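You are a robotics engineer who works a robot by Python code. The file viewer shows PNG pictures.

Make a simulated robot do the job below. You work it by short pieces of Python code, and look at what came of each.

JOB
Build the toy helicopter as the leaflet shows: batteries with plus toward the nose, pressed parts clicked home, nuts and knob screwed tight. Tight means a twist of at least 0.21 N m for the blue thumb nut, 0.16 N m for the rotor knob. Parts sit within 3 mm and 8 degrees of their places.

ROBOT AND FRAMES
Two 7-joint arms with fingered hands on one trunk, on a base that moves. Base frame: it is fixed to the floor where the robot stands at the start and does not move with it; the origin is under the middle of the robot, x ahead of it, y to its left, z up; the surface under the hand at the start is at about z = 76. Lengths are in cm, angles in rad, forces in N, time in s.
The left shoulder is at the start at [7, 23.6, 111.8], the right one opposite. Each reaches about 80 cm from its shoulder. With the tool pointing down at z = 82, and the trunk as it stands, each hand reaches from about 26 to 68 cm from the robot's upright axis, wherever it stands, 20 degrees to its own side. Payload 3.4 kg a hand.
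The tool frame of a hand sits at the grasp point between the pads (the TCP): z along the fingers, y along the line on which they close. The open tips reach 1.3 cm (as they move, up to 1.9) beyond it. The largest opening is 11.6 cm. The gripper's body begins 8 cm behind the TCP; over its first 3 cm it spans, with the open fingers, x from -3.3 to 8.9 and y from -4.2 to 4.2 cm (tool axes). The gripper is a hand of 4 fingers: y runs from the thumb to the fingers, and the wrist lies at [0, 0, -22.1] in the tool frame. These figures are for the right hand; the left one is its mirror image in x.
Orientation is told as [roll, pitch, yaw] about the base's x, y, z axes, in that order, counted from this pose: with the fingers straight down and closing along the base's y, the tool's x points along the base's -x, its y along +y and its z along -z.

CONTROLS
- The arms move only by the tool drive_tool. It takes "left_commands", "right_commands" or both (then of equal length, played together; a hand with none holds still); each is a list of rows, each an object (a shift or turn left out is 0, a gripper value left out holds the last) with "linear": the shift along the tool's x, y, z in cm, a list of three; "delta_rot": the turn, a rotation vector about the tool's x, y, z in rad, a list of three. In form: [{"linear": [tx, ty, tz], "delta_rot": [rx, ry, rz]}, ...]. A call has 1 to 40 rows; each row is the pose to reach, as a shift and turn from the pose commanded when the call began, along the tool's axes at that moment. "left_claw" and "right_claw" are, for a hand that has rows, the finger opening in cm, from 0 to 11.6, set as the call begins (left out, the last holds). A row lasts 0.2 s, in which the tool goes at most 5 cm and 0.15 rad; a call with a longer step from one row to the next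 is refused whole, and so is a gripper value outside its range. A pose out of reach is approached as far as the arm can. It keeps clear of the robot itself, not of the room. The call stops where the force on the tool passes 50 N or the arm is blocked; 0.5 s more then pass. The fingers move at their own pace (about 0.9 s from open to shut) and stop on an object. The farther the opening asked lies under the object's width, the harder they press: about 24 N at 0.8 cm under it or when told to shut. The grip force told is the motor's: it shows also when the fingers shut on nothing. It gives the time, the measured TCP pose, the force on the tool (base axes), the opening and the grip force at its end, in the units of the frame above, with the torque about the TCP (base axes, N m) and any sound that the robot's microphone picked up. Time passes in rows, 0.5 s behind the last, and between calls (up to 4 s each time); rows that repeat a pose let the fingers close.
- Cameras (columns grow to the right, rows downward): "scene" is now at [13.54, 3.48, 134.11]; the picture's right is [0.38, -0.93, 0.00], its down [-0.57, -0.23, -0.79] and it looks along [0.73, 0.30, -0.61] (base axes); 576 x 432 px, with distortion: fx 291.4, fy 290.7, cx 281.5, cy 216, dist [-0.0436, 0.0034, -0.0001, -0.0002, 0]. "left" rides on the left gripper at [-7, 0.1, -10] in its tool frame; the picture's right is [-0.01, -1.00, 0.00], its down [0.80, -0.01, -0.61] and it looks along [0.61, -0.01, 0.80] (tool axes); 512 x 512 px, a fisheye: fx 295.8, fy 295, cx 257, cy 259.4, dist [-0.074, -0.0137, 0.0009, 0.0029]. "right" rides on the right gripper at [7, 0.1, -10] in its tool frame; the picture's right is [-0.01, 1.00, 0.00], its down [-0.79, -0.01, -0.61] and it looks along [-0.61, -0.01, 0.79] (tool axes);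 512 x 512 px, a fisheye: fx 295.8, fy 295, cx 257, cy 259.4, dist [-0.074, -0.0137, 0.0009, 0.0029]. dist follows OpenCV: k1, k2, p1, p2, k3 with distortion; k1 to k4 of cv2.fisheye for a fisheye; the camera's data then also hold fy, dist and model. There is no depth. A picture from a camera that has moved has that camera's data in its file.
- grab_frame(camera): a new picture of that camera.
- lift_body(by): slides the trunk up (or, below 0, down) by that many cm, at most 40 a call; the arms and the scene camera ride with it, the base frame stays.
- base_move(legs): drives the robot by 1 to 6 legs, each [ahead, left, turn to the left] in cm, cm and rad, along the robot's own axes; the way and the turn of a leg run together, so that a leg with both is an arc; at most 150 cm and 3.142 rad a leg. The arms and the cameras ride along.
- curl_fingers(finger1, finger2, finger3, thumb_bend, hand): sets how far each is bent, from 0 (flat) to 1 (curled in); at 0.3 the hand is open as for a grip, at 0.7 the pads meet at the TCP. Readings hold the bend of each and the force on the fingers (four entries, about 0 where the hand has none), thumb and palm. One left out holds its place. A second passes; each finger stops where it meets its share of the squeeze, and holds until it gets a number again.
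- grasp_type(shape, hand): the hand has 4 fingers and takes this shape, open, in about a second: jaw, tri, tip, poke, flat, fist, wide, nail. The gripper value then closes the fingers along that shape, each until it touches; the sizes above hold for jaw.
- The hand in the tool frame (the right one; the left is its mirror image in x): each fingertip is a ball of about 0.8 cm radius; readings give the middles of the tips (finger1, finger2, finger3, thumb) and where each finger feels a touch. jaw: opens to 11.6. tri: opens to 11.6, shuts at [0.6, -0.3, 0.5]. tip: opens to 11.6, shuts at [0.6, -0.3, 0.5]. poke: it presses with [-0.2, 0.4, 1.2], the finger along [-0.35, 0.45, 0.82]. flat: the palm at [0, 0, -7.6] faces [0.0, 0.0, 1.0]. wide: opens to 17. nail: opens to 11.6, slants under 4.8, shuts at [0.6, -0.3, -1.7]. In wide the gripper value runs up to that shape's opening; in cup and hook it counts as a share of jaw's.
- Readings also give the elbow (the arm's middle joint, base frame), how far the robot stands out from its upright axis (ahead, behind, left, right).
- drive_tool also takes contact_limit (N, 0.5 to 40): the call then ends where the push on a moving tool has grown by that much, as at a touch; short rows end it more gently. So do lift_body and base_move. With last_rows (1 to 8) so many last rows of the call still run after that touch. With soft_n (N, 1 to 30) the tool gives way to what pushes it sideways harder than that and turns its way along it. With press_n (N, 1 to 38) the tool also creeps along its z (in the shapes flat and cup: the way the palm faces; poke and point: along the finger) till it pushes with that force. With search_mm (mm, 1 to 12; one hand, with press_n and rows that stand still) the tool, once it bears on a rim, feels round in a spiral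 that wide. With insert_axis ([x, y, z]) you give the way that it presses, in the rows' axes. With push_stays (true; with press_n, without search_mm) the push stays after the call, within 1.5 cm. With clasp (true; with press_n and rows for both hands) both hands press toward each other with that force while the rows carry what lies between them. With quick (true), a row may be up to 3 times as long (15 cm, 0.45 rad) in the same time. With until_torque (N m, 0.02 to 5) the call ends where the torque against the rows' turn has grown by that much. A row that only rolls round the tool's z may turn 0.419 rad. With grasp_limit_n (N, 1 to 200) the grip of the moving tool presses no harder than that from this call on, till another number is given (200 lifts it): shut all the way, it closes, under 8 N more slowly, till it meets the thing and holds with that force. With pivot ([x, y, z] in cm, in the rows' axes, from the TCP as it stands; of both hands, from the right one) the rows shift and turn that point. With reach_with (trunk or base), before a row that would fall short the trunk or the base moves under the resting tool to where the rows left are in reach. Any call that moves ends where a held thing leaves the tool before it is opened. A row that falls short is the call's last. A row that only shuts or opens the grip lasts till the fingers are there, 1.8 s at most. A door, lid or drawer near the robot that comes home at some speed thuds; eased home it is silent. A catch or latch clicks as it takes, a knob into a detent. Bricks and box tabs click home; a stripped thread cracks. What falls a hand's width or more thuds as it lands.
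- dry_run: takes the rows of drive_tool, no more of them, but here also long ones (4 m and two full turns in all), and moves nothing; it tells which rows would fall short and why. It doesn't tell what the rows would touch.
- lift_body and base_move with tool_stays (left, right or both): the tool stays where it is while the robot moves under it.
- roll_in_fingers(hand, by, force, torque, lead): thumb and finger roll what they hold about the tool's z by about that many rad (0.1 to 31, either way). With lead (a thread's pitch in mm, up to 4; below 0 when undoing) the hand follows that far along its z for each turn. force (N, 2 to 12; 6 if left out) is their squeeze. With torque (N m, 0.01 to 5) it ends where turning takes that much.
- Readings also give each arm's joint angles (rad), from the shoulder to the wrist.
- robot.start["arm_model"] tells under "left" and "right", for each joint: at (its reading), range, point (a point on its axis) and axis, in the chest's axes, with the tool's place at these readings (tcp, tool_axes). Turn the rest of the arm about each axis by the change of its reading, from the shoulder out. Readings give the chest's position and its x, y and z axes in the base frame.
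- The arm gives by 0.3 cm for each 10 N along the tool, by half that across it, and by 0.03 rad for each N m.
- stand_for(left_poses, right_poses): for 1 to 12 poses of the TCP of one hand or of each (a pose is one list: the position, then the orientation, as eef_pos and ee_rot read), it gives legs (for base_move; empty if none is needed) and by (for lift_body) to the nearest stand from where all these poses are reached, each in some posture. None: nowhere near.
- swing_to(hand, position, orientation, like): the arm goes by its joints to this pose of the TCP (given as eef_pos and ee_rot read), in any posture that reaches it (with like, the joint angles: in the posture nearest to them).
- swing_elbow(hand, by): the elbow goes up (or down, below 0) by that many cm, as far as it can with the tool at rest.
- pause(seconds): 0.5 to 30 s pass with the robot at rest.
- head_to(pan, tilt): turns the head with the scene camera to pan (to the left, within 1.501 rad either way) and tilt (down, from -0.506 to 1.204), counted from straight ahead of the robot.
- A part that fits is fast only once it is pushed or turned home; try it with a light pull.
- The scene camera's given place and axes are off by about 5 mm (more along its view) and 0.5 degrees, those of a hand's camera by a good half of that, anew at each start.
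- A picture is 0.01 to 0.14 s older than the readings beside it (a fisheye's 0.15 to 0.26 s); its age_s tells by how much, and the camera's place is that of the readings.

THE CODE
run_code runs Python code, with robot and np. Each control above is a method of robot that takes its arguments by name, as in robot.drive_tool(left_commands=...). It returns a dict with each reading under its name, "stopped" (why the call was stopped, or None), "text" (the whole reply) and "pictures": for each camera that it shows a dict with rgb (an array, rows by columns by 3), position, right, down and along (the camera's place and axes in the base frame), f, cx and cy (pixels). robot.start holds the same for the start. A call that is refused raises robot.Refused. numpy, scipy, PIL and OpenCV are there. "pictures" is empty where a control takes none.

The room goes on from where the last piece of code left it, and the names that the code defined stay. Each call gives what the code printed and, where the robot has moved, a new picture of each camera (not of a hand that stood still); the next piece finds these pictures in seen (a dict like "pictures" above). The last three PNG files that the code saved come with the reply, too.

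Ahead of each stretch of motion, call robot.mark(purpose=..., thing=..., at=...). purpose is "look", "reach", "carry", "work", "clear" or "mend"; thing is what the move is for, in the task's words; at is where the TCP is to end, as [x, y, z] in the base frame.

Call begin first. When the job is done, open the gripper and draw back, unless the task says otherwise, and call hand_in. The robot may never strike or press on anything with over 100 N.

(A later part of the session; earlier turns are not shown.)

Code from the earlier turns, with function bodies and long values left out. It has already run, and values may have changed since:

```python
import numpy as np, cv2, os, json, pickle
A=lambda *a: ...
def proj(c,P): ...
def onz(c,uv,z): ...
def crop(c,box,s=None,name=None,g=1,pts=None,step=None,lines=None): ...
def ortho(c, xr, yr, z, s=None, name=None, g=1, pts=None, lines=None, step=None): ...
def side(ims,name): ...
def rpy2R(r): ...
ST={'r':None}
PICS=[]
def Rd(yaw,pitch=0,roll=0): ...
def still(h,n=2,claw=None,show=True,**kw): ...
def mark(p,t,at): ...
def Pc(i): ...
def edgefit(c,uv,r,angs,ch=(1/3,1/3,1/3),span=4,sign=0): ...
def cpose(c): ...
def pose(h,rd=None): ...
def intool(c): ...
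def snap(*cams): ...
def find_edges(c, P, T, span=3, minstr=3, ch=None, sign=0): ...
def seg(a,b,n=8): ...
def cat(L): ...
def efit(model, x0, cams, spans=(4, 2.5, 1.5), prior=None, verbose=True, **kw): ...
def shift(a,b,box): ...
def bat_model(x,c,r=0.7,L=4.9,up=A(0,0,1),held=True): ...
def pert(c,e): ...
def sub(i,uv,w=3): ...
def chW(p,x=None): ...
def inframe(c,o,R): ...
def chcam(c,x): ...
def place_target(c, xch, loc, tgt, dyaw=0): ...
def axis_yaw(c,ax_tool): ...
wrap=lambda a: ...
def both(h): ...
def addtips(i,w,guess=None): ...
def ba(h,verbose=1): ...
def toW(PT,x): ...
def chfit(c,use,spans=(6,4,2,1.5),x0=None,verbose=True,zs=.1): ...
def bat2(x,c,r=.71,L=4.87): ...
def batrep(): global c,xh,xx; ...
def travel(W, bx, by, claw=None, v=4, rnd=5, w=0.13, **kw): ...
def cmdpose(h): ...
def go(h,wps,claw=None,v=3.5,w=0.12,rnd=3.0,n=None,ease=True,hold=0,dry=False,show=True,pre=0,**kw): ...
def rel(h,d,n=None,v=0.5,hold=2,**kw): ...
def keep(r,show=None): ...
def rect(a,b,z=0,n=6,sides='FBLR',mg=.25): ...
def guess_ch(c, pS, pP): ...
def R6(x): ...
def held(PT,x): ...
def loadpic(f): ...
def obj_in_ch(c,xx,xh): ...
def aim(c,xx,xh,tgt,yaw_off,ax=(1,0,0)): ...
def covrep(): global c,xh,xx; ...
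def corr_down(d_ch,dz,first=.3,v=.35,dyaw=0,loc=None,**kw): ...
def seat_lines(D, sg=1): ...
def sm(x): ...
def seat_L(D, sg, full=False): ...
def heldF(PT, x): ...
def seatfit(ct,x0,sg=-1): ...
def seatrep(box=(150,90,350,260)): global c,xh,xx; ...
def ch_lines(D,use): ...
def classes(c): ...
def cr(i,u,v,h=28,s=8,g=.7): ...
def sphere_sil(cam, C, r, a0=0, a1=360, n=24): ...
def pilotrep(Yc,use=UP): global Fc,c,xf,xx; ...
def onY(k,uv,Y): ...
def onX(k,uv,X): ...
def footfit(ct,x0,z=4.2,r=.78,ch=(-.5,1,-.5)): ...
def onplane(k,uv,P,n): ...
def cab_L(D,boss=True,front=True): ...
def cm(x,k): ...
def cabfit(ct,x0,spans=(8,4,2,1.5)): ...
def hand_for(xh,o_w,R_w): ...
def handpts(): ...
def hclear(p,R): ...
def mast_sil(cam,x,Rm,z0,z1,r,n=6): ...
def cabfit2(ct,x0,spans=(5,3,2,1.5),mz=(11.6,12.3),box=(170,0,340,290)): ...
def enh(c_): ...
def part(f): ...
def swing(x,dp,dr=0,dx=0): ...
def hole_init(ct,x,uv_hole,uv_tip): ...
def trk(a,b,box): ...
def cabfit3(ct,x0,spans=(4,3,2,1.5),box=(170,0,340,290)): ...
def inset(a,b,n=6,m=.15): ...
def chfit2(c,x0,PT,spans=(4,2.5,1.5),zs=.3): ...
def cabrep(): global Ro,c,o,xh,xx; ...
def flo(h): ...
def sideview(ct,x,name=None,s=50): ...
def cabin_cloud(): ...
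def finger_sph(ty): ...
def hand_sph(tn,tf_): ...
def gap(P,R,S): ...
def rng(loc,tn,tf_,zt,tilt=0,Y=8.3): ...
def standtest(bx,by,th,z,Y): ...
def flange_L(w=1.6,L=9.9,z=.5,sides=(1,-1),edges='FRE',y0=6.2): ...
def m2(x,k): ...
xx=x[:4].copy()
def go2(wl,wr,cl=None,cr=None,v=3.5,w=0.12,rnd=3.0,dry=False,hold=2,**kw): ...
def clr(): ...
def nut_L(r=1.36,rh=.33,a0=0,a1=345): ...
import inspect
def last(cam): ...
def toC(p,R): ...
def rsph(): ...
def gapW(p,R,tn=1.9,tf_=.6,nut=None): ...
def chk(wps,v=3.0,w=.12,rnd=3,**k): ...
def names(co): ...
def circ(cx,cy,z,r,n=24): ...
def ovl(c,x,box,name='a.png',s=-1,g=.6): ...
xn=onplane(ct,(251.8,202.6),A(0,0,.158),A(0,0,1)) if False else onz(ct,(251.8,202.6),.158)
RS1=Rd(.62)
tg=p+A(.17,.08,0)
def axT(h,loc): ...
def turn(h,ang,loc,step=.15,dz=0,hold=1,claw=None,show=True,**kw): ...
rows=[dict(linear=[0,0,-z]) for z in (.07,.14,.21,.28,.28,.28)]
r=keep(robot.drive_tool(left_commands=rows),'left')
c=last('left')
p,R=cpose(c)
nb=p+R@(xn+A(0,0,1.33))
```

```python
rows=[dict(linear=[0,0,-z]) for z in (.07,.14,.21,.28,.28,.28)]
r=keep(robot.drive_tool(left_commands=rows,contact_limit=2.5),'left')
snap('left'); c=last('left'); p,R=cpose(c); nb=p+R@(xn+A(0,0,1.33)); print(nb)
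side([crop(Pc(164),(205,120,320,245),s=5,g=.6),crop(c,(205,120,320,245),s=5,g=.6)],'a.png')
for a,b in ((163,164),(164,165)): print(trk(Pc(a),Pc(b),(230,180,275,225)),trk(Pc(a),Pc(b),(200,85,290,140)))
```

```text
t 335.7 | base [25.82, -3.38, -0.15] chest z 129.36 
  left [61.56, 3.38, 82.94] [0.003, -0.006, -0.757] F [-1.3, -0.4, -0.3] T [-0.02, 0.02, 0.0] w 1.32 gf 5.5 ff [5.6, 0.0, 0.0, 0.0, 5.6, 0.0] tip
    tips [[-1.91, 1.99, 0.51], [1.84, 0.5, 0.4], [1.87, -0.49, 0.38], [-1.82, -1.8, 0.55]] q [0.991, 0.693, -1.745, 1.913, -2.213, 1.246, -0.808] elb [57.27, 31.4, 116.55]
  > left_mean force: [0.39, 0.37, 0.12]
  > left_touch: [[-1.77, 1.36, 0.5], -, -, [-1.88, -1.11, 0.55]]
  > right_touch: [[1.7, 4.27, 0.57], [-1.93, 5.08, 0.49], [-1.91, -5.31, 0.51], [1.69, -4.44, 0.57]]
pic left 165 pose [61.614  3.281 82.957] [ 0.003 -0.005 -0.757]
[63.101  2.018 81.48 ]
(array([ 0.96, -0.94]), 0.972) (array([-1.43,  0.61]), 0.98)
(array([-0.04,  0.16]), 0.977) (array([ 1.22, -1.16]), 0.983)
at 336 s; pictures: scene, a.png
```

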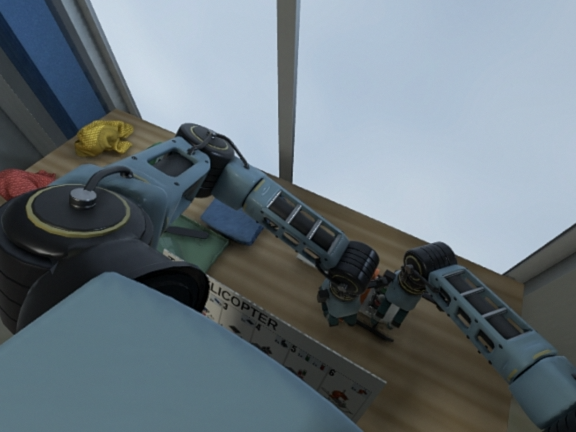

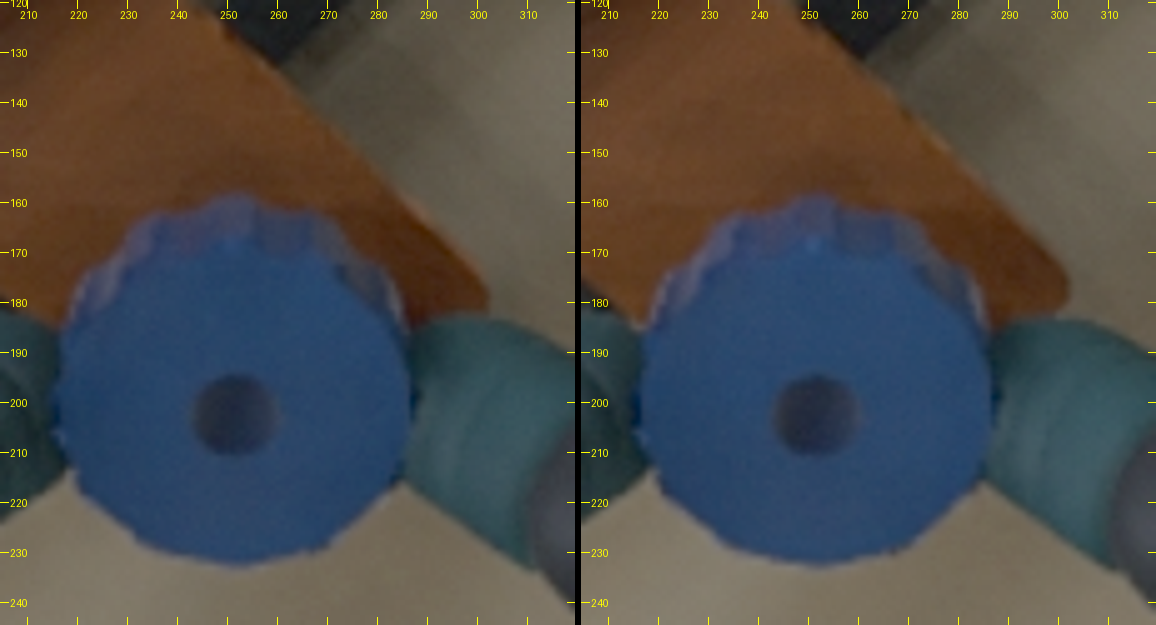

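```python
c=last('left')
snap('right','scene')
a=crop(c,(20,185,80,245),s=8,g=.8)
b=crop(last('right'),(330,300,460,420),s=4,g=.6)
d=crop(last('scene'),(315,280,375,340),s=8,g=.6)
side([a,b,d],'a.png')
# earlier close views of the studs
best=[]
for i in range(len(PICS)):
    if PICS[i]['cam']=='scene' or i<60: continue
    ci=Pc(i)
    for nm,S_ in (('S',A(0,-8.3,1.2)),('P',A(0,8.3,1.2)),('T',A(-10,0,1.5))):
        Pw=chW(S_,xx); d_=Pw-A(ci['position']); dist=np.linalg.norm(d_)
        uv=proj(ci,Pw)
        if dist<24 and np.hypot(uv[0]-256,uv[1]-256)<240 and uv[1]<390: best.append((i,PICS[i]['cam'],nm,round(dist,1),int(np.degrees(np.arccos(-d_[2]/dist))),uv.round().tolist()))
print(*best,sep='\n')
```

```text
pic right 166 pose [71.674 -7.178 79.856] [ 0.002 -0.004  1.613]
pic scene 167
(60, 'left', 'S', np.float64(13.3), 24, [386.0, 70.0])
(60, 'left', 'P', np.float64(20.5), 53, [332.0, 333.0])
(60, 'left', 'T', np.float64(20.8), 55, [488.0, 241.0])
(61, 'left', 'S', np.float64(12.9), 26, [395.0, 69.0])
(61, 'left', 'P', np.float64(20.1), 55, [336.0, 339.0])
(61, 'left', 'T', np.float64(20.5), 56, [494.0, 246.0])
(62, 'left', 'S', np.float64(12.8), 25, [391.0, 70.0])
(62, 'left', 'P', np.float64(20.1), 55, [333.0, 340.0])
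(62, 'left', 'T', np.float64(20.5), 56, [492.0, 247.0])
(63, 'left', 'S', np.float64(12.8), 26, [392.0, 70.0])
(63, 'left', 'P', np.float64(20.1), 55, [334.0, 341.0])
(63, 'left', 'T', np.float64(20.5), 56, [492.0, 247.0])
(83, 'left', 'P', np.float64(19.1), 44, [340.0, 278.0])
(84, 'left', 'P', np.float64(18.2), 46, [344.0, 291.0])
(85, 'left', 'P', np.float64(17.6), 47, [342.0, 296.0])
(86, 'left', 'P', np.float64(17.6), 48, [347.0, 296.0])
(87, 'left', 'P', np.float64(17.3), 49, [350.0, 302.0])
(88, 'left', 'P', np.float64(17.4), 48, [347.0, 300.0])
(96, 'left', 'S', np.float64(17.4), 23, [379.0, 73.0])
(96, 'left', 'P', np.float64(23.5), 47, [341.0, 293.0])
(97, 'left', 'S', np.float64(16.3), 23, [382.0, 78.0])
(97, 'left', 'P', np.float64(23.0), 49, [340.0, 306.0])
(97, 'left', 'T', np.float64(23.5), 51, [476.0, 223.0])
(98, 'left', 'S', np.float64(15.6), 25, [390.0, 81.0])
(98, 'left', 'P', np.float64(22.5), 51, [343.0, 314.0])
(98, 'left', 'T', np.float64(23.0), 53, [482.0, 231.0])
(99, 'left', 'S', np.float64(15.1), 26, [394.0, 82.0])
(99, 'left', 'P', np.float64(22.1), 52, [345.0, 320.0])
(99, 'left', 'T', np.float64(22.7), 54, [486.0, 234.0])
(102, 'left', 'S', np.float64(17.1), 23, [379.0, 76.0])
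(102, 'left', 'P', np.float64(23.3), 47, [342.0, 299.0])
(103, 'left', 'S', np.float64(16.7), 24, [384.0, 73.0])
(103, 'left', 'P', np.float64(22.8), 48, [345.0, 302.0])
(103, 'left', 'T', np.float64(23.7), 51, [478.0, 217.0])
(104, 'left', 'S', np.float64(16.6), 24, [386.0, 75.0])
(104, 'left', 'P', np.float64(22.8), 48, [346.0, 304.0])
(104, 'left', 'T', np.float64(23.7), 51, [480.0, 220.0])
(111, 'left', 'P', np.float64(17.7), 24, [136.0, 120.0])
(112, 'left', 'P', np.float64(17.0), 25, [136.0, 130.0])
(113, 'left', 'P', np.float64(15.6), 28, [119.0, 138.0])
(114, 'left', 'P', np.float64(18.7), 22, [145.0, 121.0])
(130, 'left', 'P', np.float64(23.8), 10, [244.0, 32.0])
(131, 'left', 'P', np.float64(22.5), 10, [248.0, 32.0])
(132, 'left', 'P', np.float64(21.1), 11, [245.0, 27.0])
(133, 'left', 'P', np.float64(20.7), 11, [245.0, 27.0])
(133, 'left', 'T', np.float64(23.9), 33, [118.0, 142.0])
(135, 'left', 'S', np.float64(23.9), 33, [245.0, 232.0])
(135, 'left', 'P', np.float64(20.4), 12, [244.0, 25.0])
(135, 'left', 'T', np.float64(23.7), 34, [116.0, 142.0])
(138, 'left', 'S', np.float64(23.6), 33, [232.0, 238.0])
(138, 'left', 'P', np.float64(20.1), 11, [227.0, 27.0])
(138, 'left', 'T', np.float64(23.2), 33, [99.0, 152.0])
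(147, 'right', 'S', np.float64(20.5), 64, [379.0, 371.0])
(147, 'right', 'P', np.float64(20.7), 64, [133.0, 374.0])
(149, 'right', 'S', np.float64(20.4), 64, [378.0, 372.0])
(149, 'right', 'P', np.float64(20.8), 64, [133.0, 374.0])
(150, 'left', 'P', np.float64(16.5), 39, [256.0, 267.0])
(151, 'right', 'S', np.float64(20.5), 64, [378.0, 372.0])
(151, 'right', 'P', np.float64(20.8), 64, [133.0, 374.0])
(153, 'left', 'P', np.float64(15.3), 42, [254.0, 283.0])
(153, 'left', 'T', np.float64(23.8), 62, [126.0, 360.0])
(154, 'right', 'S', np.float64(20.5), 64, [378.0, 372.0])
(154, 'right', 'P', np.float64(20.8), 64, [133.0, 374.0])
(155, 'left', 'P', np.float64(15.1), 43, [247.0, 289.0])
(155, 'left', 'T', np.float64(23.9), 63, [122.0, 363.0])
(156, 'right', 'S', np.float64(20.5), 64, [378.0, 372.0])
(156, 'right', 'P', np.float64(20.8), 64, [133.0, 375.0])
(157, 'left', 'S', np.float64(17.7), 17, [260.0, 156.0])
(159, 'left', 'S', np.float64(17.7), 17, [260.0, 156.0])
(160, 'left', 'S', np.float64(13.7), 20, [252.0, 167.0])
(161, 'left', 'S', np.float64(13.3), 21, [257.0, 173.0])
(162, 'left', 'S', np.float64(13.0), 23, [254.0, 184.0])
(163, 'left', 'S', np.float64(12.8), 23, [249.0, 185.0])
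(163, 'left', 'T', np.float64(18.7), 52, [36.0, 227.0])
(164, 'left', 'S', np.float64(13.1), 22, [253.0, 183.0])
(164, 'left', 'T', np.float64(18.8), 51, [39.0, 225.0])
(165, 'left', 'S', np.float64(13.3), 22, [250.0, 182.0])
(165, 'left', 'T', np.float64(18.9), 50, [39.0, 223.0])
(166, 'right', 'S', np.float64(20.5), 64, [378.0, 372.0])
(166, 'right', 'P', np.float64(20.8), 64, [133.0, 374.0])
at 336 s; pictures: a.png
```

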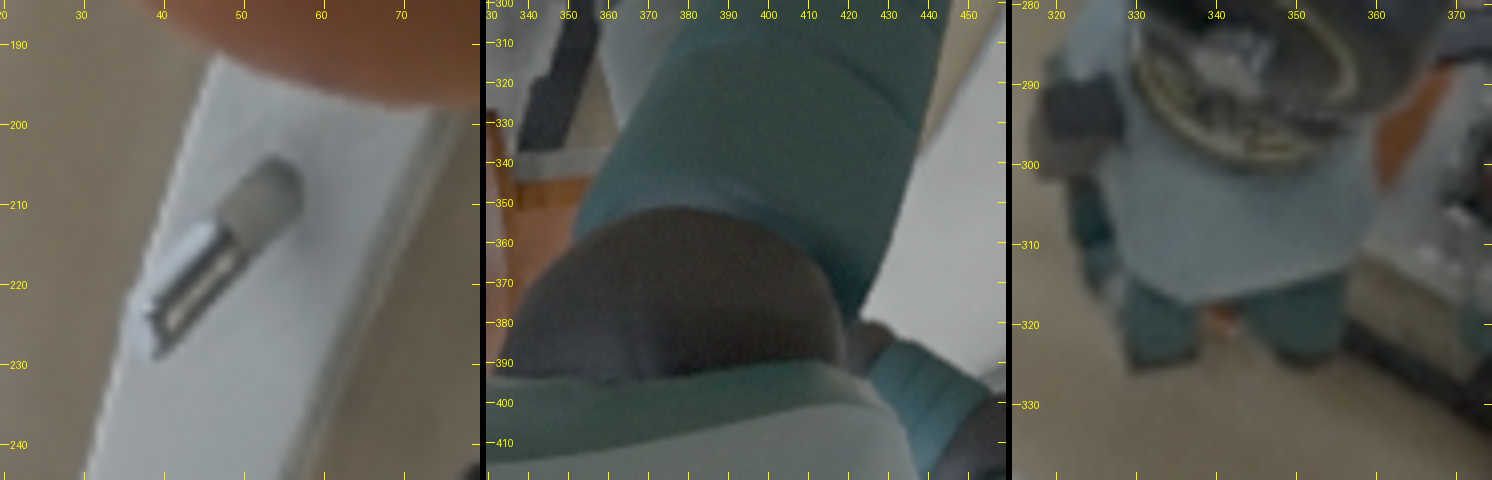

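```python
ims=[]
for i in (162,163,164,165):
    c=Pc(i); p,R=cpose(c); ct=intool(c)
    g=cv2.GaussianBlur(c['rgb'].astype(np.float32),(0,0),1)[185:220,235:270,2]; m_=np.clip(np.percentile(g,70)-8-g,0,None); vv,uu=np.mgrid[185:220,235:270]; uv=((uu*(m_>0)).sum()/(m_>0).sum(),(vv*(m_>0)).sum()/(m_>0).sum())
    q=onz(ct,uv,.158); nb=p+R@(q+A(0,0,1.33)); print(i,np.round(uv,1),q,nb)
    ims.append(ortho(c,(60.8,66.3),(-0.2,4.2),80.08,s=75,g=.6,pts=[A(nb[0],nb[1],80.08)],step=1))
side(ims,'a.png')
side([crop(Pc(i),(u-25,v-25,u+25,v+25),s=8,g=.8) for i,u,v in((87,350,302),(113,119,138),(99,394,82))],'b.png')
```

```text
162 [252.1 202.4] [-1.946  0.087  0.158] [63.107  2.103 81.225]
163 [250.  203.5] [-1.902  0.167  0.158] [63.077  2.084 81.012]
164 [251.2 202.7] [-1.936  0.12   0.158] [63.201  2.123 81.308]
165 [251.2 202.9] [-1.926  0.122  0.158] [63.107  2.044 81.48 ]
at 336 s; pictures: a.png, b.png
```

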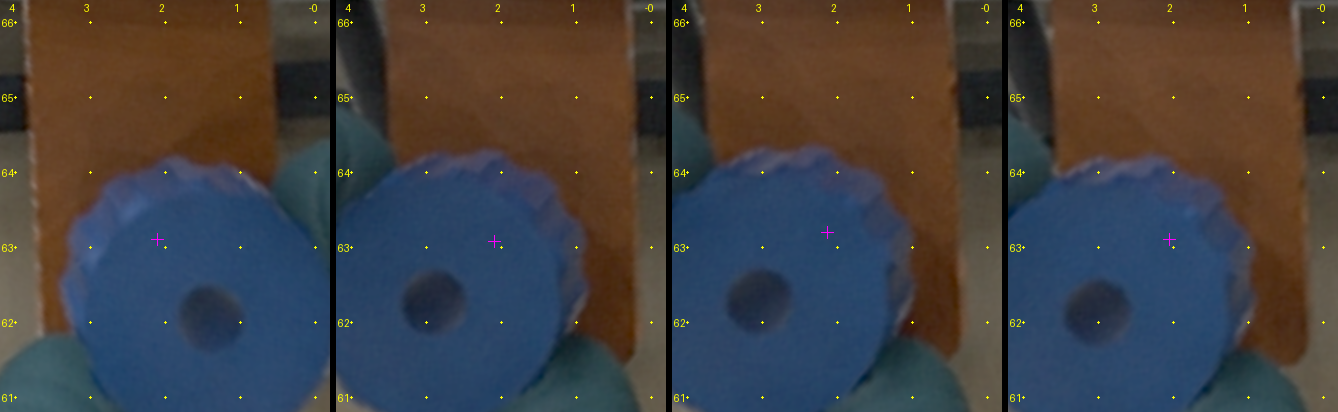

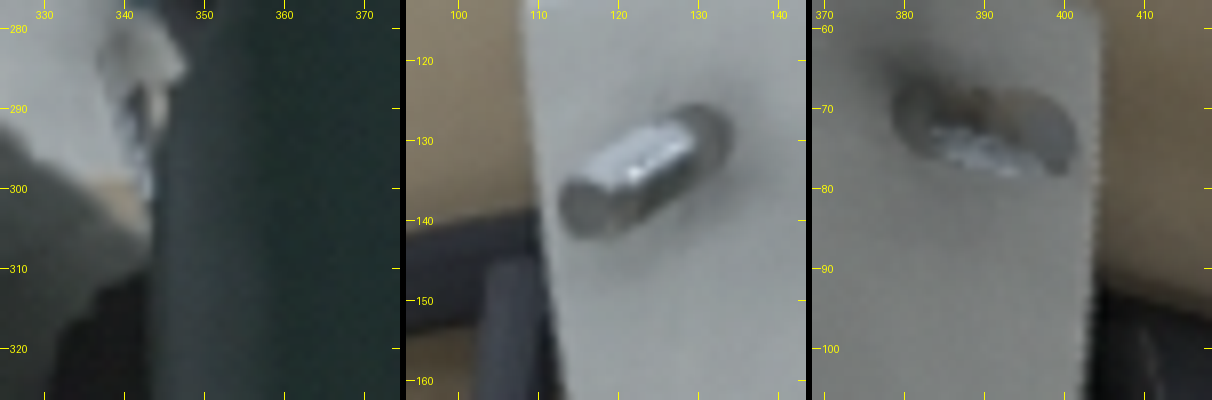

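```python
p,R=pose('left')
mark('work','find the stud with the blue thumb nut',p+A(0,-.15,-.5))
r=go('left',[(p+A(-.05,-.15,-.2),R)],v=.3,rnd=0,ease=False,hold=1)
r=still('left',2,press_n=5,search_mm=3)
print(r['text'][:900])
snap('left'); c=last('left'); p,R=cpose(c); nb=p+R@(xn+A(0,0,1.33)); print(nb)
side([ortho(c,(60.5,66.5),(-0.5,5),80.08,s=90,g=.6,pts=[A(nb[0],nb[1],80.08)],step=1),crop(c,(205,150,300,245),s=6,g=.6)],'a.png')
```

```text
t 336.3 | base [25.82, -3.38, -0.15] chest z 129.36 
  left [61.5, 3.23, 82.73] [0.004, -0.006, -0.757] F [0.1, 0.8, -0.3] T [-0.01, 0.0, 0.01] w 1.32 gf 5.7 ff [5.6, 0.1, 0.0, 0.1, 5.5, 0.0] tip
    tips [[-1.91, 1.99, 0.51], [1.84, 0.5, 0.4], [1.87, -0.49, 0.38], [-1.82, -1.8, 0.55]] q [0.99, 0.688, -1.745, 1.909, -2.217, 1.244, -0.806] elb [57.07, 31.32, 116.38]
  > left_touch: [[-1.81, 1.37, 0.54], -, -, [-1.86, -1.19, 0.52]]
  > right_touch: [[1.67, 4.25, 0.54], [-1.92, 5.07, 0.5], [-1.9, -5.26, 0.5], [1.65, -4.4, 0.53]]
t 348.7 | base [25.82, -3.38, -0.15] chest z 129.36 | STOP: stopped in row 2 (left hand): it sank and bears again, or is held from two sides; the commanded pose is now th
  left [61.94, 2.7, 81.98] [0.007, -0.047, -0.759] F [1.1, -0.9, 2.9] T [-0.06, 0.01, 0.0] w 1.37 gf 12.4 ff [13.0, 0.0, 0.0, 0.0, 12.8, 0.0] tip
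    tips [[-1.93, 1.87, 0.41], [1.84, 0.5, 0.4], [1.87, -0.49, 0.38], [-1.76, -1.67, 0.45]] q [0.969, 0.681, -1.747, 1.894, -2.269, 1.206, -0.792] elb [56.99, 31.23, 116.1]
  > left_mean force: [0.34, -0.06, 2.81]
  > left_touch: [[-1.76, 1.43, 0.36], -, -, [-1.9, -1.2, 0.41]]
  > right_touch: [[1.68, 4.18, 0.54], [-1.88, 5.12, 0.51], [-1.88, -5.3, 0.51], [1.67, -4.38, 0.5]]
  > the left tool went since the first touch: [0.4, -0.59, -0.44]
time_s: 348.7
left_eef_pos: [61.94, 2.7, 81.98]
left_ee_rot: [0.007, -0.047, -0.759]
left_force: [1.1, -0.9, 2.9]
left_mean force: [0.34, -0.06, 2.81]
left_wrist_torque: [-0.06, 0.01, 0.0]
left_gripper_width: 1.37
left_gripper_force: 12.4
left_shape: tip
left_bend: [0.62, 0.71, 0.72, 0.63]
left_finger forces: [13.0, 0.0, 0.0, 0.0, 12.8, 0.0]
left_fingertips: [[-1.93, 1.87, 0.41], [1.84, 0.5, 0.4], [1.87, -0.49, 0.38], [-1.76, -1.67, 0.45]]
left_touch: [[-1.76, 1.43, 0.36], -, -, [-1.9, -1.2, 0.41]]
left_joint angles: [0.969, 0.681, -1.747, 1.894, -2.269, 1.206, -0.792]
left_elbow: [56.99, 31.23, 116.1]
right_eef_pos: [71.59, -7.18, 79.71]
right_ee_rot: [0.004, -0.002, 1.613]
right_force: [1.8, 0.3, 0.5]
right_mean force: [0.66, -0.6, 0.42]
right_wrist_torque: [-0.05, 0.03, -0.02]
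right_gripper_width: 9.11
right_gripper_force: 11.7
right_shape: jaw
right_bend: [0.43, 0.37, 0.35, 0.4]
righ
pic left 168 pose [62.066  2.569 82.075] [ 0.007 -0.048 -0.759]
[63.597  1.264 80.683]
at 349 s; pictures: scene, left, a.png
```

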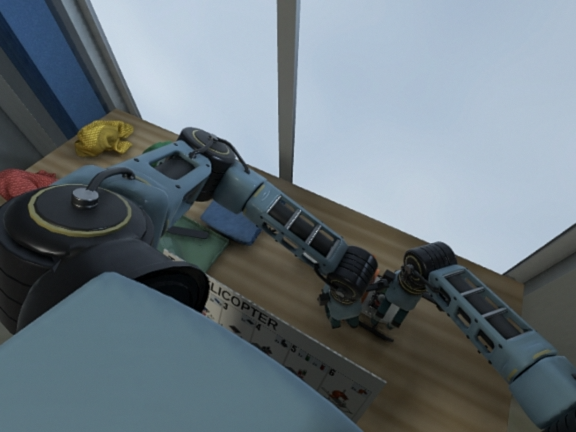

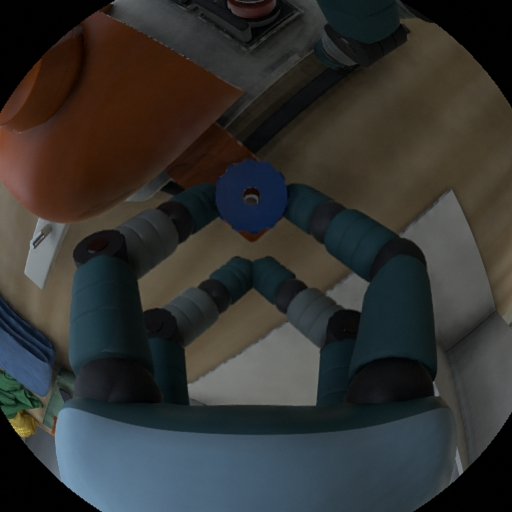

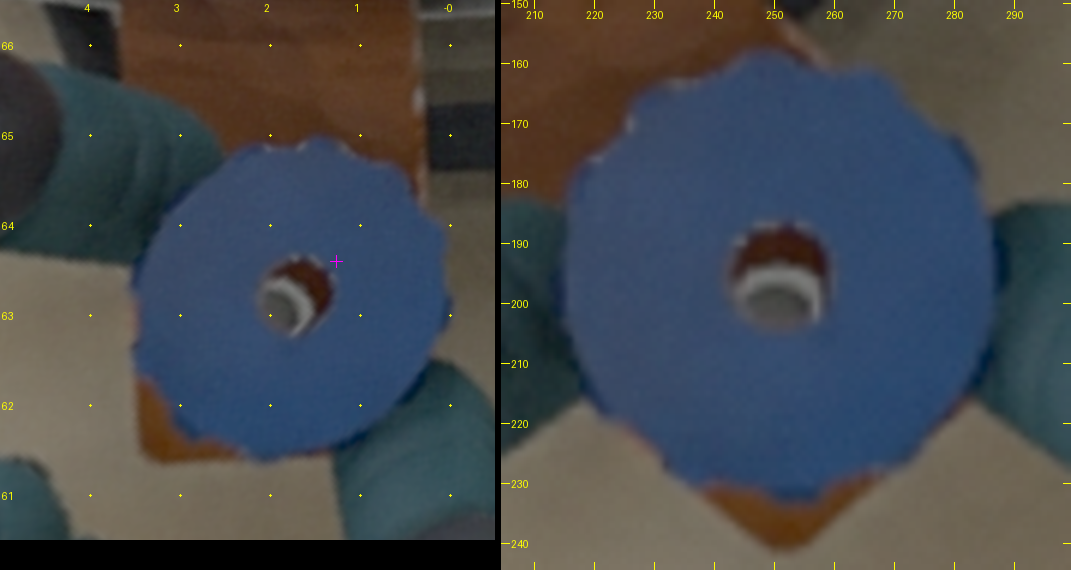

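```python
c=last('left'); ct=intool(c); p,R=cpose(c)
a=crop(c,(235,180,267,212),s=22,g=.7,step=2)
b=crop(Pc(113),(106,116,138,148),s=22,g=.8,step=2)
side([a,b],'a.png')
print(ct['position'],ct['along'])
ortho(c,(60.5,68.5),(-2,6),80.08,name='b.png',g=.6,step=1)
```

```text
[ -7.108  -0.027 -10.05 ] [ 0.614 -0.008  0.789]
(r=1.36, rh=0.33, a0=0, a1=345)
at 349 s; pictures: a.png, b.png
```

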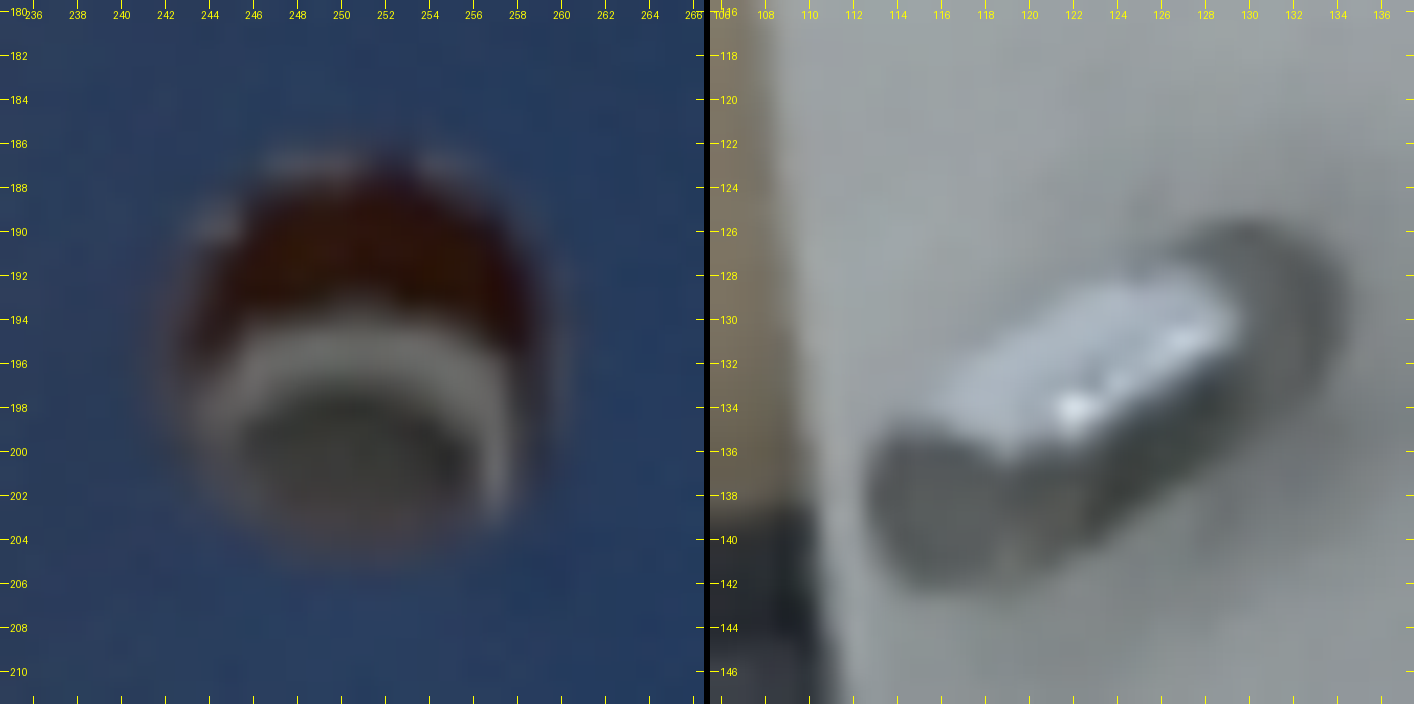

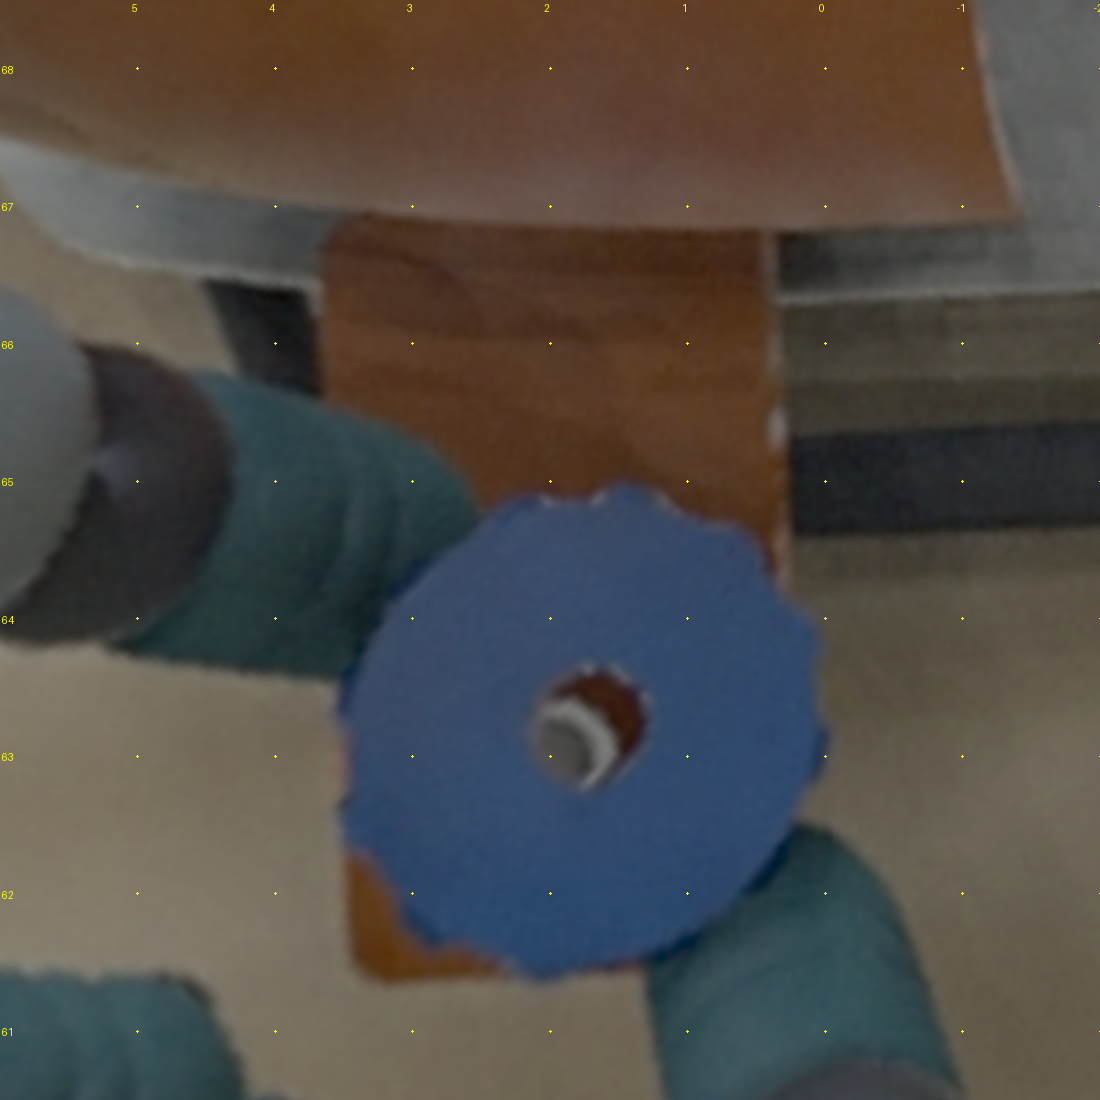

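```python
p,R=pose('left'); RS2=Rd(-.76)
stud=A(63.0,1.88,0)
Pn=stud+RS2@A(1.9,0,0)-RS2@A(xn[0],xn[1],0); Pn[2]=82.9
print(Pn,p)
mark('mend','level the blue thumb nut in the pinch on the flange',Pn-A(0,0,1.3))
W=[(A(p[0],p[1],84.0),RS2),(A(Pn[0],Pn[1],84.0),RS2),(Pn,RS2)]
print(chk(W,v=1.2,rnd=.7))
r=go('left',W,v=1.2,rnd=.7,hold=2)
snap('left'); c=last('left'); p,R=cpose(c)
side([ortho(c,(60,66.5),(-0.5,5.5),80.08,s=90,g=.6,step=1),crop(c,(200,120,305,245),s=5,g=.6)],'a.png')
```

```text
[60.149  4.454 82.9  ] [62.066  2.569 82.075]
[(0.8, 0.5), (1.1, 0.7), (1.7, 1.3), (2.4, 2.2), (3.1, 2.9), (3.0, 2.8), (2.9, 2.8)]
t 350.6 | base [25.82, -3.38, -0.15] chest z 129.36 
  left [60.14, 4.55, 82.9] [0.004, 0.0, -0.757] F [-0.3, 0.0, 0.6] T [0.0, 0.01, 0.0] w 1.27 gf 5.4 ff [5.8, 0.0, 0.0, 0.0, 5.7, 0.1] tip
    tips [[-1.97, 2.0, 0.58], [1.94, 0.7, 0.39], [1.87, -0.49, 0.38], [-1.78, -1.79, 0.45]] q [0.974, 0.738, -1.754, 1.974, -2.244, 1.25, -0.785] elb [56.62, 32.59, 116.3]
  > left_mean force: [-0.02, -0.42, -0.12]
  > left_touch: [[-1.81, 1.31, 0.44], -, -, [-1.88, -1.2, 0.46]]
  > right_touch: [[1.7, 4.15, 0.57], [-1.95, 5.17, 0.46], [-1.89, -5.27, 0.57], [1.71, -4.41, 0.5]]
pic left 170 pose [60.243  4.403 82.962] [ 0.004  0.003 -0.758]
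at 351 s; pictures: scene, left, a.png
```

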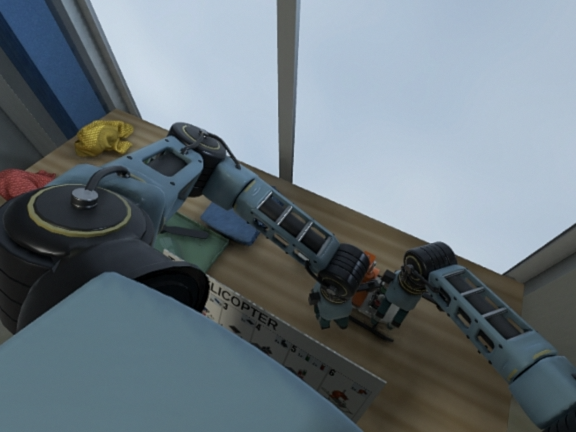

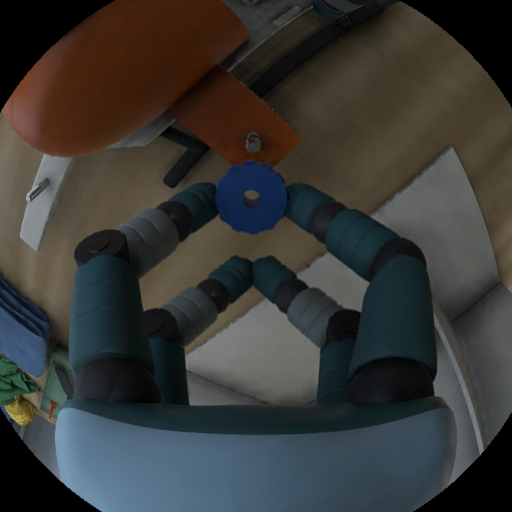

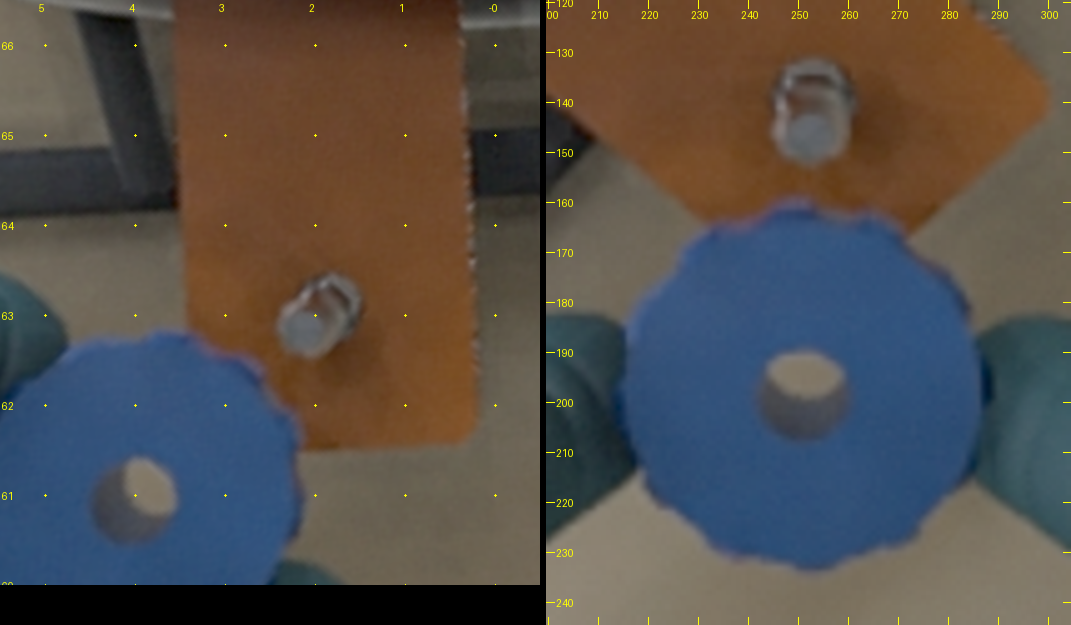

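```python
p,R=pose('left')
r=go('left',[(p+RS2@A(.05,0,0)+A(0,0,-.5),RS2),(p+RS2@A(.05,0,0)+A(0,0,-1.9),RS2)],v=.25,rnd=0,ease=False,hold=1,contact_limit=5)
snap('left'); c=last('left'); p,R=cpose(c)
side([crop(c,(200,120,305,245),s=8,g=.6)],'a.png')
```

```text
t 353.1 | base [25.82, -3.38, -0.15] chest z 129.37 
  left [59.84, 4.6, 81.16] [-0.002, 0.0, -0.758] F [-0.9, 0.6, 4.0] T [-0.07, -0.07, 0.03] w 1.28 gf 12.5 ff [11.2, 0.1, 0.1, 0.1, 11.2, 0.0] tip
    tips [[-1.89, 1.98, 0.39], [1.93, 0.6, 0.4], [1.87, -0.49, 0.38], [-1.8, -1.72, 0.39]] q [0.944, 0.723, -1.766, 1.922, -2.265, 1.204, -0.798] elb [56.12, 32.4, 115.75]
  > left_touch: [[-1.84, 1.37, 0.47], -, -, [-1.9, -1.21, 0.41]]
  > right_touch: [[1.69, 4.19, 0.54], [-1.95, 5.13, 0.46], [-1.85, -5.35, 0.52], [1.7, -4.4, 0.52]]
pic left 171 pose [60.033  4.445 81.045] [-0.004 -0.001 -0.757]
at 353 s; pictures: scene, left, a.png
```

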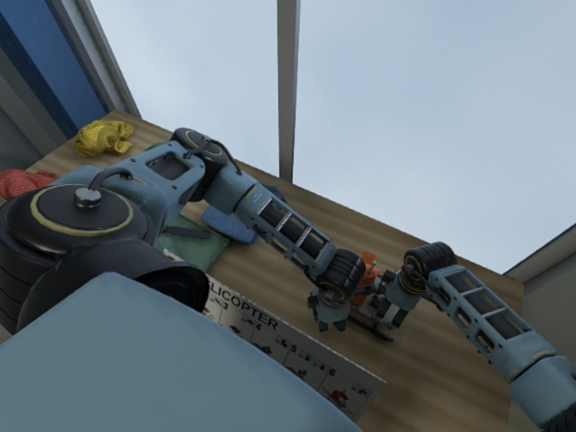

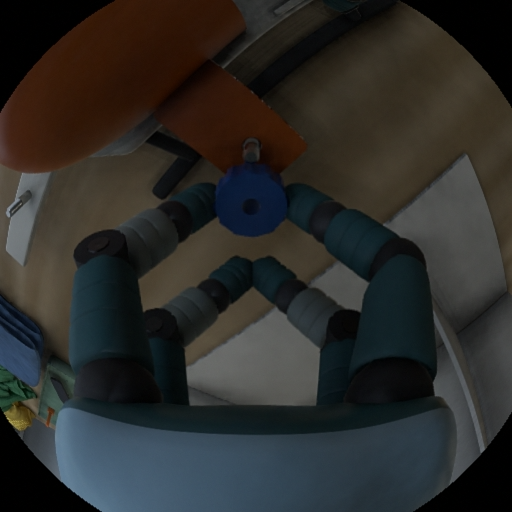

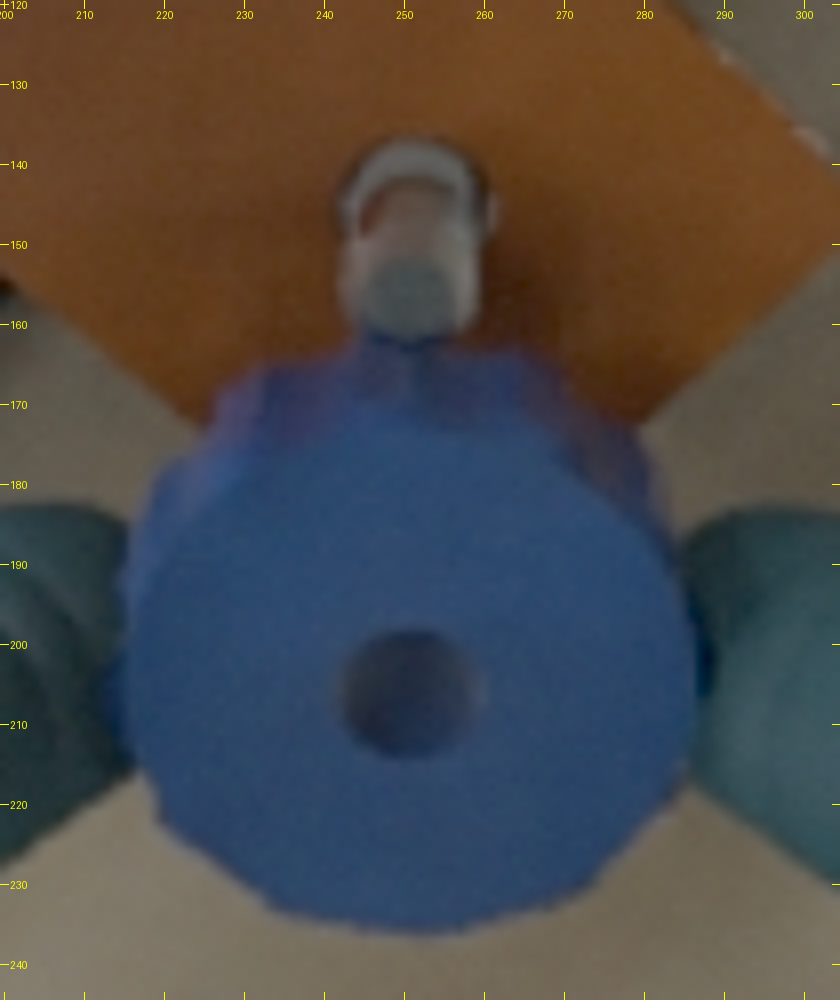

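```python
c=last('left'); p,R=cpose(c); ct=intool(c)
ZFL=(p+R@A(-3,0,1.43))[2]; print('flange z',ZFL)
sb=onz(c,(251.3,145.7),ZFL); print(sb,[onz(c,(250.7,157),ZFL+h) for h in(1.2,1.3,1.4,1.5)])
def fl_model(w,e,y1=3.0,corner=.3):
    # local frame at stud foot: X nose, Y inboard
    return cat([seg((w,-e+corner,0),(w,y1,0),10),seg((-w,-e+corner,0),(-w,y1,0),10),seg((-w+corner,-e,0),(w-corner,-e,0),8)])
def vis(PT,c,x):
    W_=toW(PT,x); uv=proj(c,W_[0]); return uv
def m3(x,k): return toW(fl_model(x[4],x[5]),x[:4])
ortho(c,(60.5,66.5),(-0.5,4.5),ZFL,name='a.png',g=.55,step=.5,pts=[sb])
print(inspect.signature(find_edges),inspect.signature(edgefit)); print(type(fl_model(1.6,1.6)),[a.shape for a in fl_model(1.6,1.6)])
```

```text
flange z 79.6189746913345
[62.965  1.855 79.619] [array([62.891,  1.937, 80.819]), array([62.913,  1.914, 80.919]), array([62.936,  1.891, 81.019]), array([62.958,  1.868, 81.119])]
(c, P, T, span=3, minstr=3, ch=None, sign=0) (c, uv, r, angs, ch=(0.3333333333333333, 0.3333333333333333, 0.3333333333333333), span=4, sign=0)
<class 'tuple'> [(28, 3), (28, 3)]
at 353 s; pictures: a.png
```

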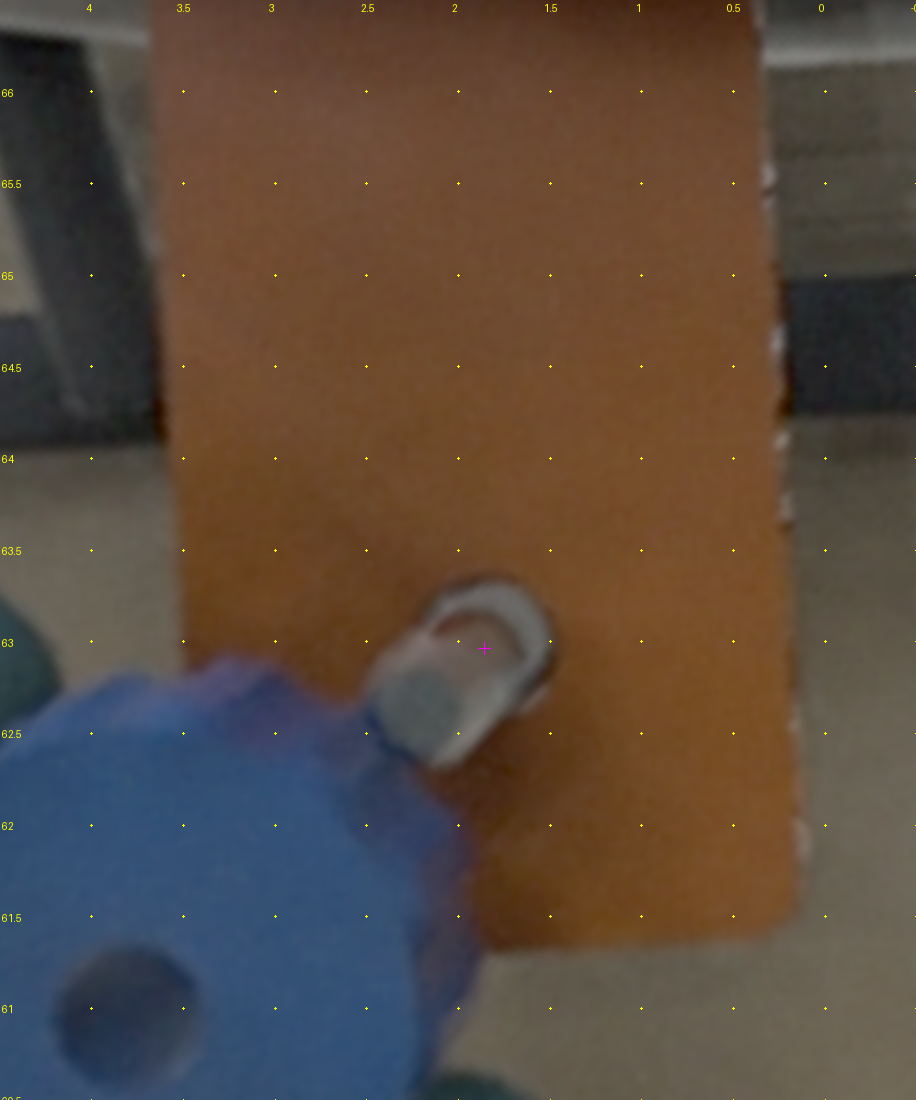

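```python
FLM=fl_model(1.67,1.65)
def flfit(c,x0,zs=.15,hide=None,v=True):
    P,T_=FLM; uv=proj(c,toW(FLM,x0)[0]); px=c['rgb'][np.clip(uv[:,1].round().astype(int),0,511),np.clip(uv[:,0].round().astype(int),0,511)].astype(float)
    # drop points hidden by nut or fingers: look just inside the flange
    Pin=P.copy(); Pin[:,0]*=.88; Pin[:,1]=np.maximum(Pin[:,1],-1.45)
    Po=P.copy(); Po[:,0]*=1.12; Po[Po[:,1]<-1.6,1]=-1.85
    def col(Q):
        u=proj(c,toW((Q,T_),x0)[0]).round().astype(int).clip(0,511); return c['rgb'][u[:,1],u[:,0]].astype(float)
    a,b=col(Pin),col(Po); ok=(a[:,0]>1.35*a[:,2])&(a[:,0]>1.2*a[:,1])&(b[:,0]>=.8*b[:,2])&(b[:,0]>.8*b[:,1])
    M=(P[ok],T_[ok]); print('pts',ok[:10].sum(),ok[10:20].sum(),ok[20:].sum())
    return efit(lambda x,k:toW(M,x),A(x0,float) if False else np.array(x0,float),[c],spans=(5,3,2),prior=[1,1,zs,.03],verbose=v)
xs0=flfit(c,[62.95,1.83,ZFL,xx[3]]); print(xs0)
xn=A(-1.85,.12,.13)
STUD=A(62.93,1.95,ZFL+1.4)
T0=STUD+A(0,0,1.33+.45)-RS1@xn
p,R=pose('left')
W=[(p+A(0,0,2.1),RS2)]+[(STUD+A(0,0,1.33+.9)-Rd(y)@xn+Rd(y)@A(k,0,0),Rd(y)) for y,k in((-.45,1.2),(-.1,.5),(.25,.1))]+[(T0,RS1)]
print(chk(W,v=1.2,rnd=.7))
mark('carry','blue thumb nut onto the starboard stud',T0)
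r=go('left',W,v=1.2,w=.14,rnd=.7,hold=2)
snap('left'); c=last('left'); p,R=cpose(c)
side([ortho(c,(60.5,67),(-0.5,4.5),ZFL,s=100,g=.6,step=.5),crop(c,(200,140,305,245),s=6,g=.6)],'a.png')
```

```text
pts 10 7 4
fit [62.958  1.857 79.634 -1.53 ] sd [0.026 0.015 0.061 0.006] n 25 med 0.19
[62.958  1.857 79.634 -1.53 ]
[(2.6, 2.8), (3.0, 2.8), (3.2, 2.7), (2.9, 2.5), (2.4, 2.5), (2.0, 2.7), (1.8, 3.1), (1.7, 3.5), (1.4, 3.4), (1.4, 3.0), (1.7, 2.7), (2.2, 2.4), (1.9, 2.2), (1.6, 2.2), (1.5, 2.2)]
t 357.0 | base [25.82, -3.38, -0.15] chest z 129.36 
  left [61.49, 0.87, 83.02] [0.004, 0.002, 0.613] F [-0.4, 0.7, 0.8] T [0.02, -0.02, 0.01] w 1.3 gf 5.8 ff [5.7, 0.0, 0.1, 0.0, 5.7, 0.1] tip
    tips [[-1.89, 1.98, 0.39], [1.93, 0.6, 0.4], [1.87, -0.49, 0.38], [-1.82, -1.75, 0.48]] q [0.763, 0.613, -1.478, 1.862, -2.314, 1.405, 0.476] elb [55.0, 29.57, 112.34]
  > left_mean force: [-0.22, -0.06, -0.22]
  > left_touch: [[-1.84, 1.34, 0.43], -, -, [-1.92, -1.17, 0.49]]
  > right_touch: [[1.75, 4.2, 0.62], [-1.87, 5.1, 0.53], [-1.88, -5.28, 0.45], [1.69, -4.37, 0.47]]
pic left 173 pose [61.512  0.804 83.018] [0.002 0.001 0.615]
at 357 s; pictures: scene, left, a.png
```

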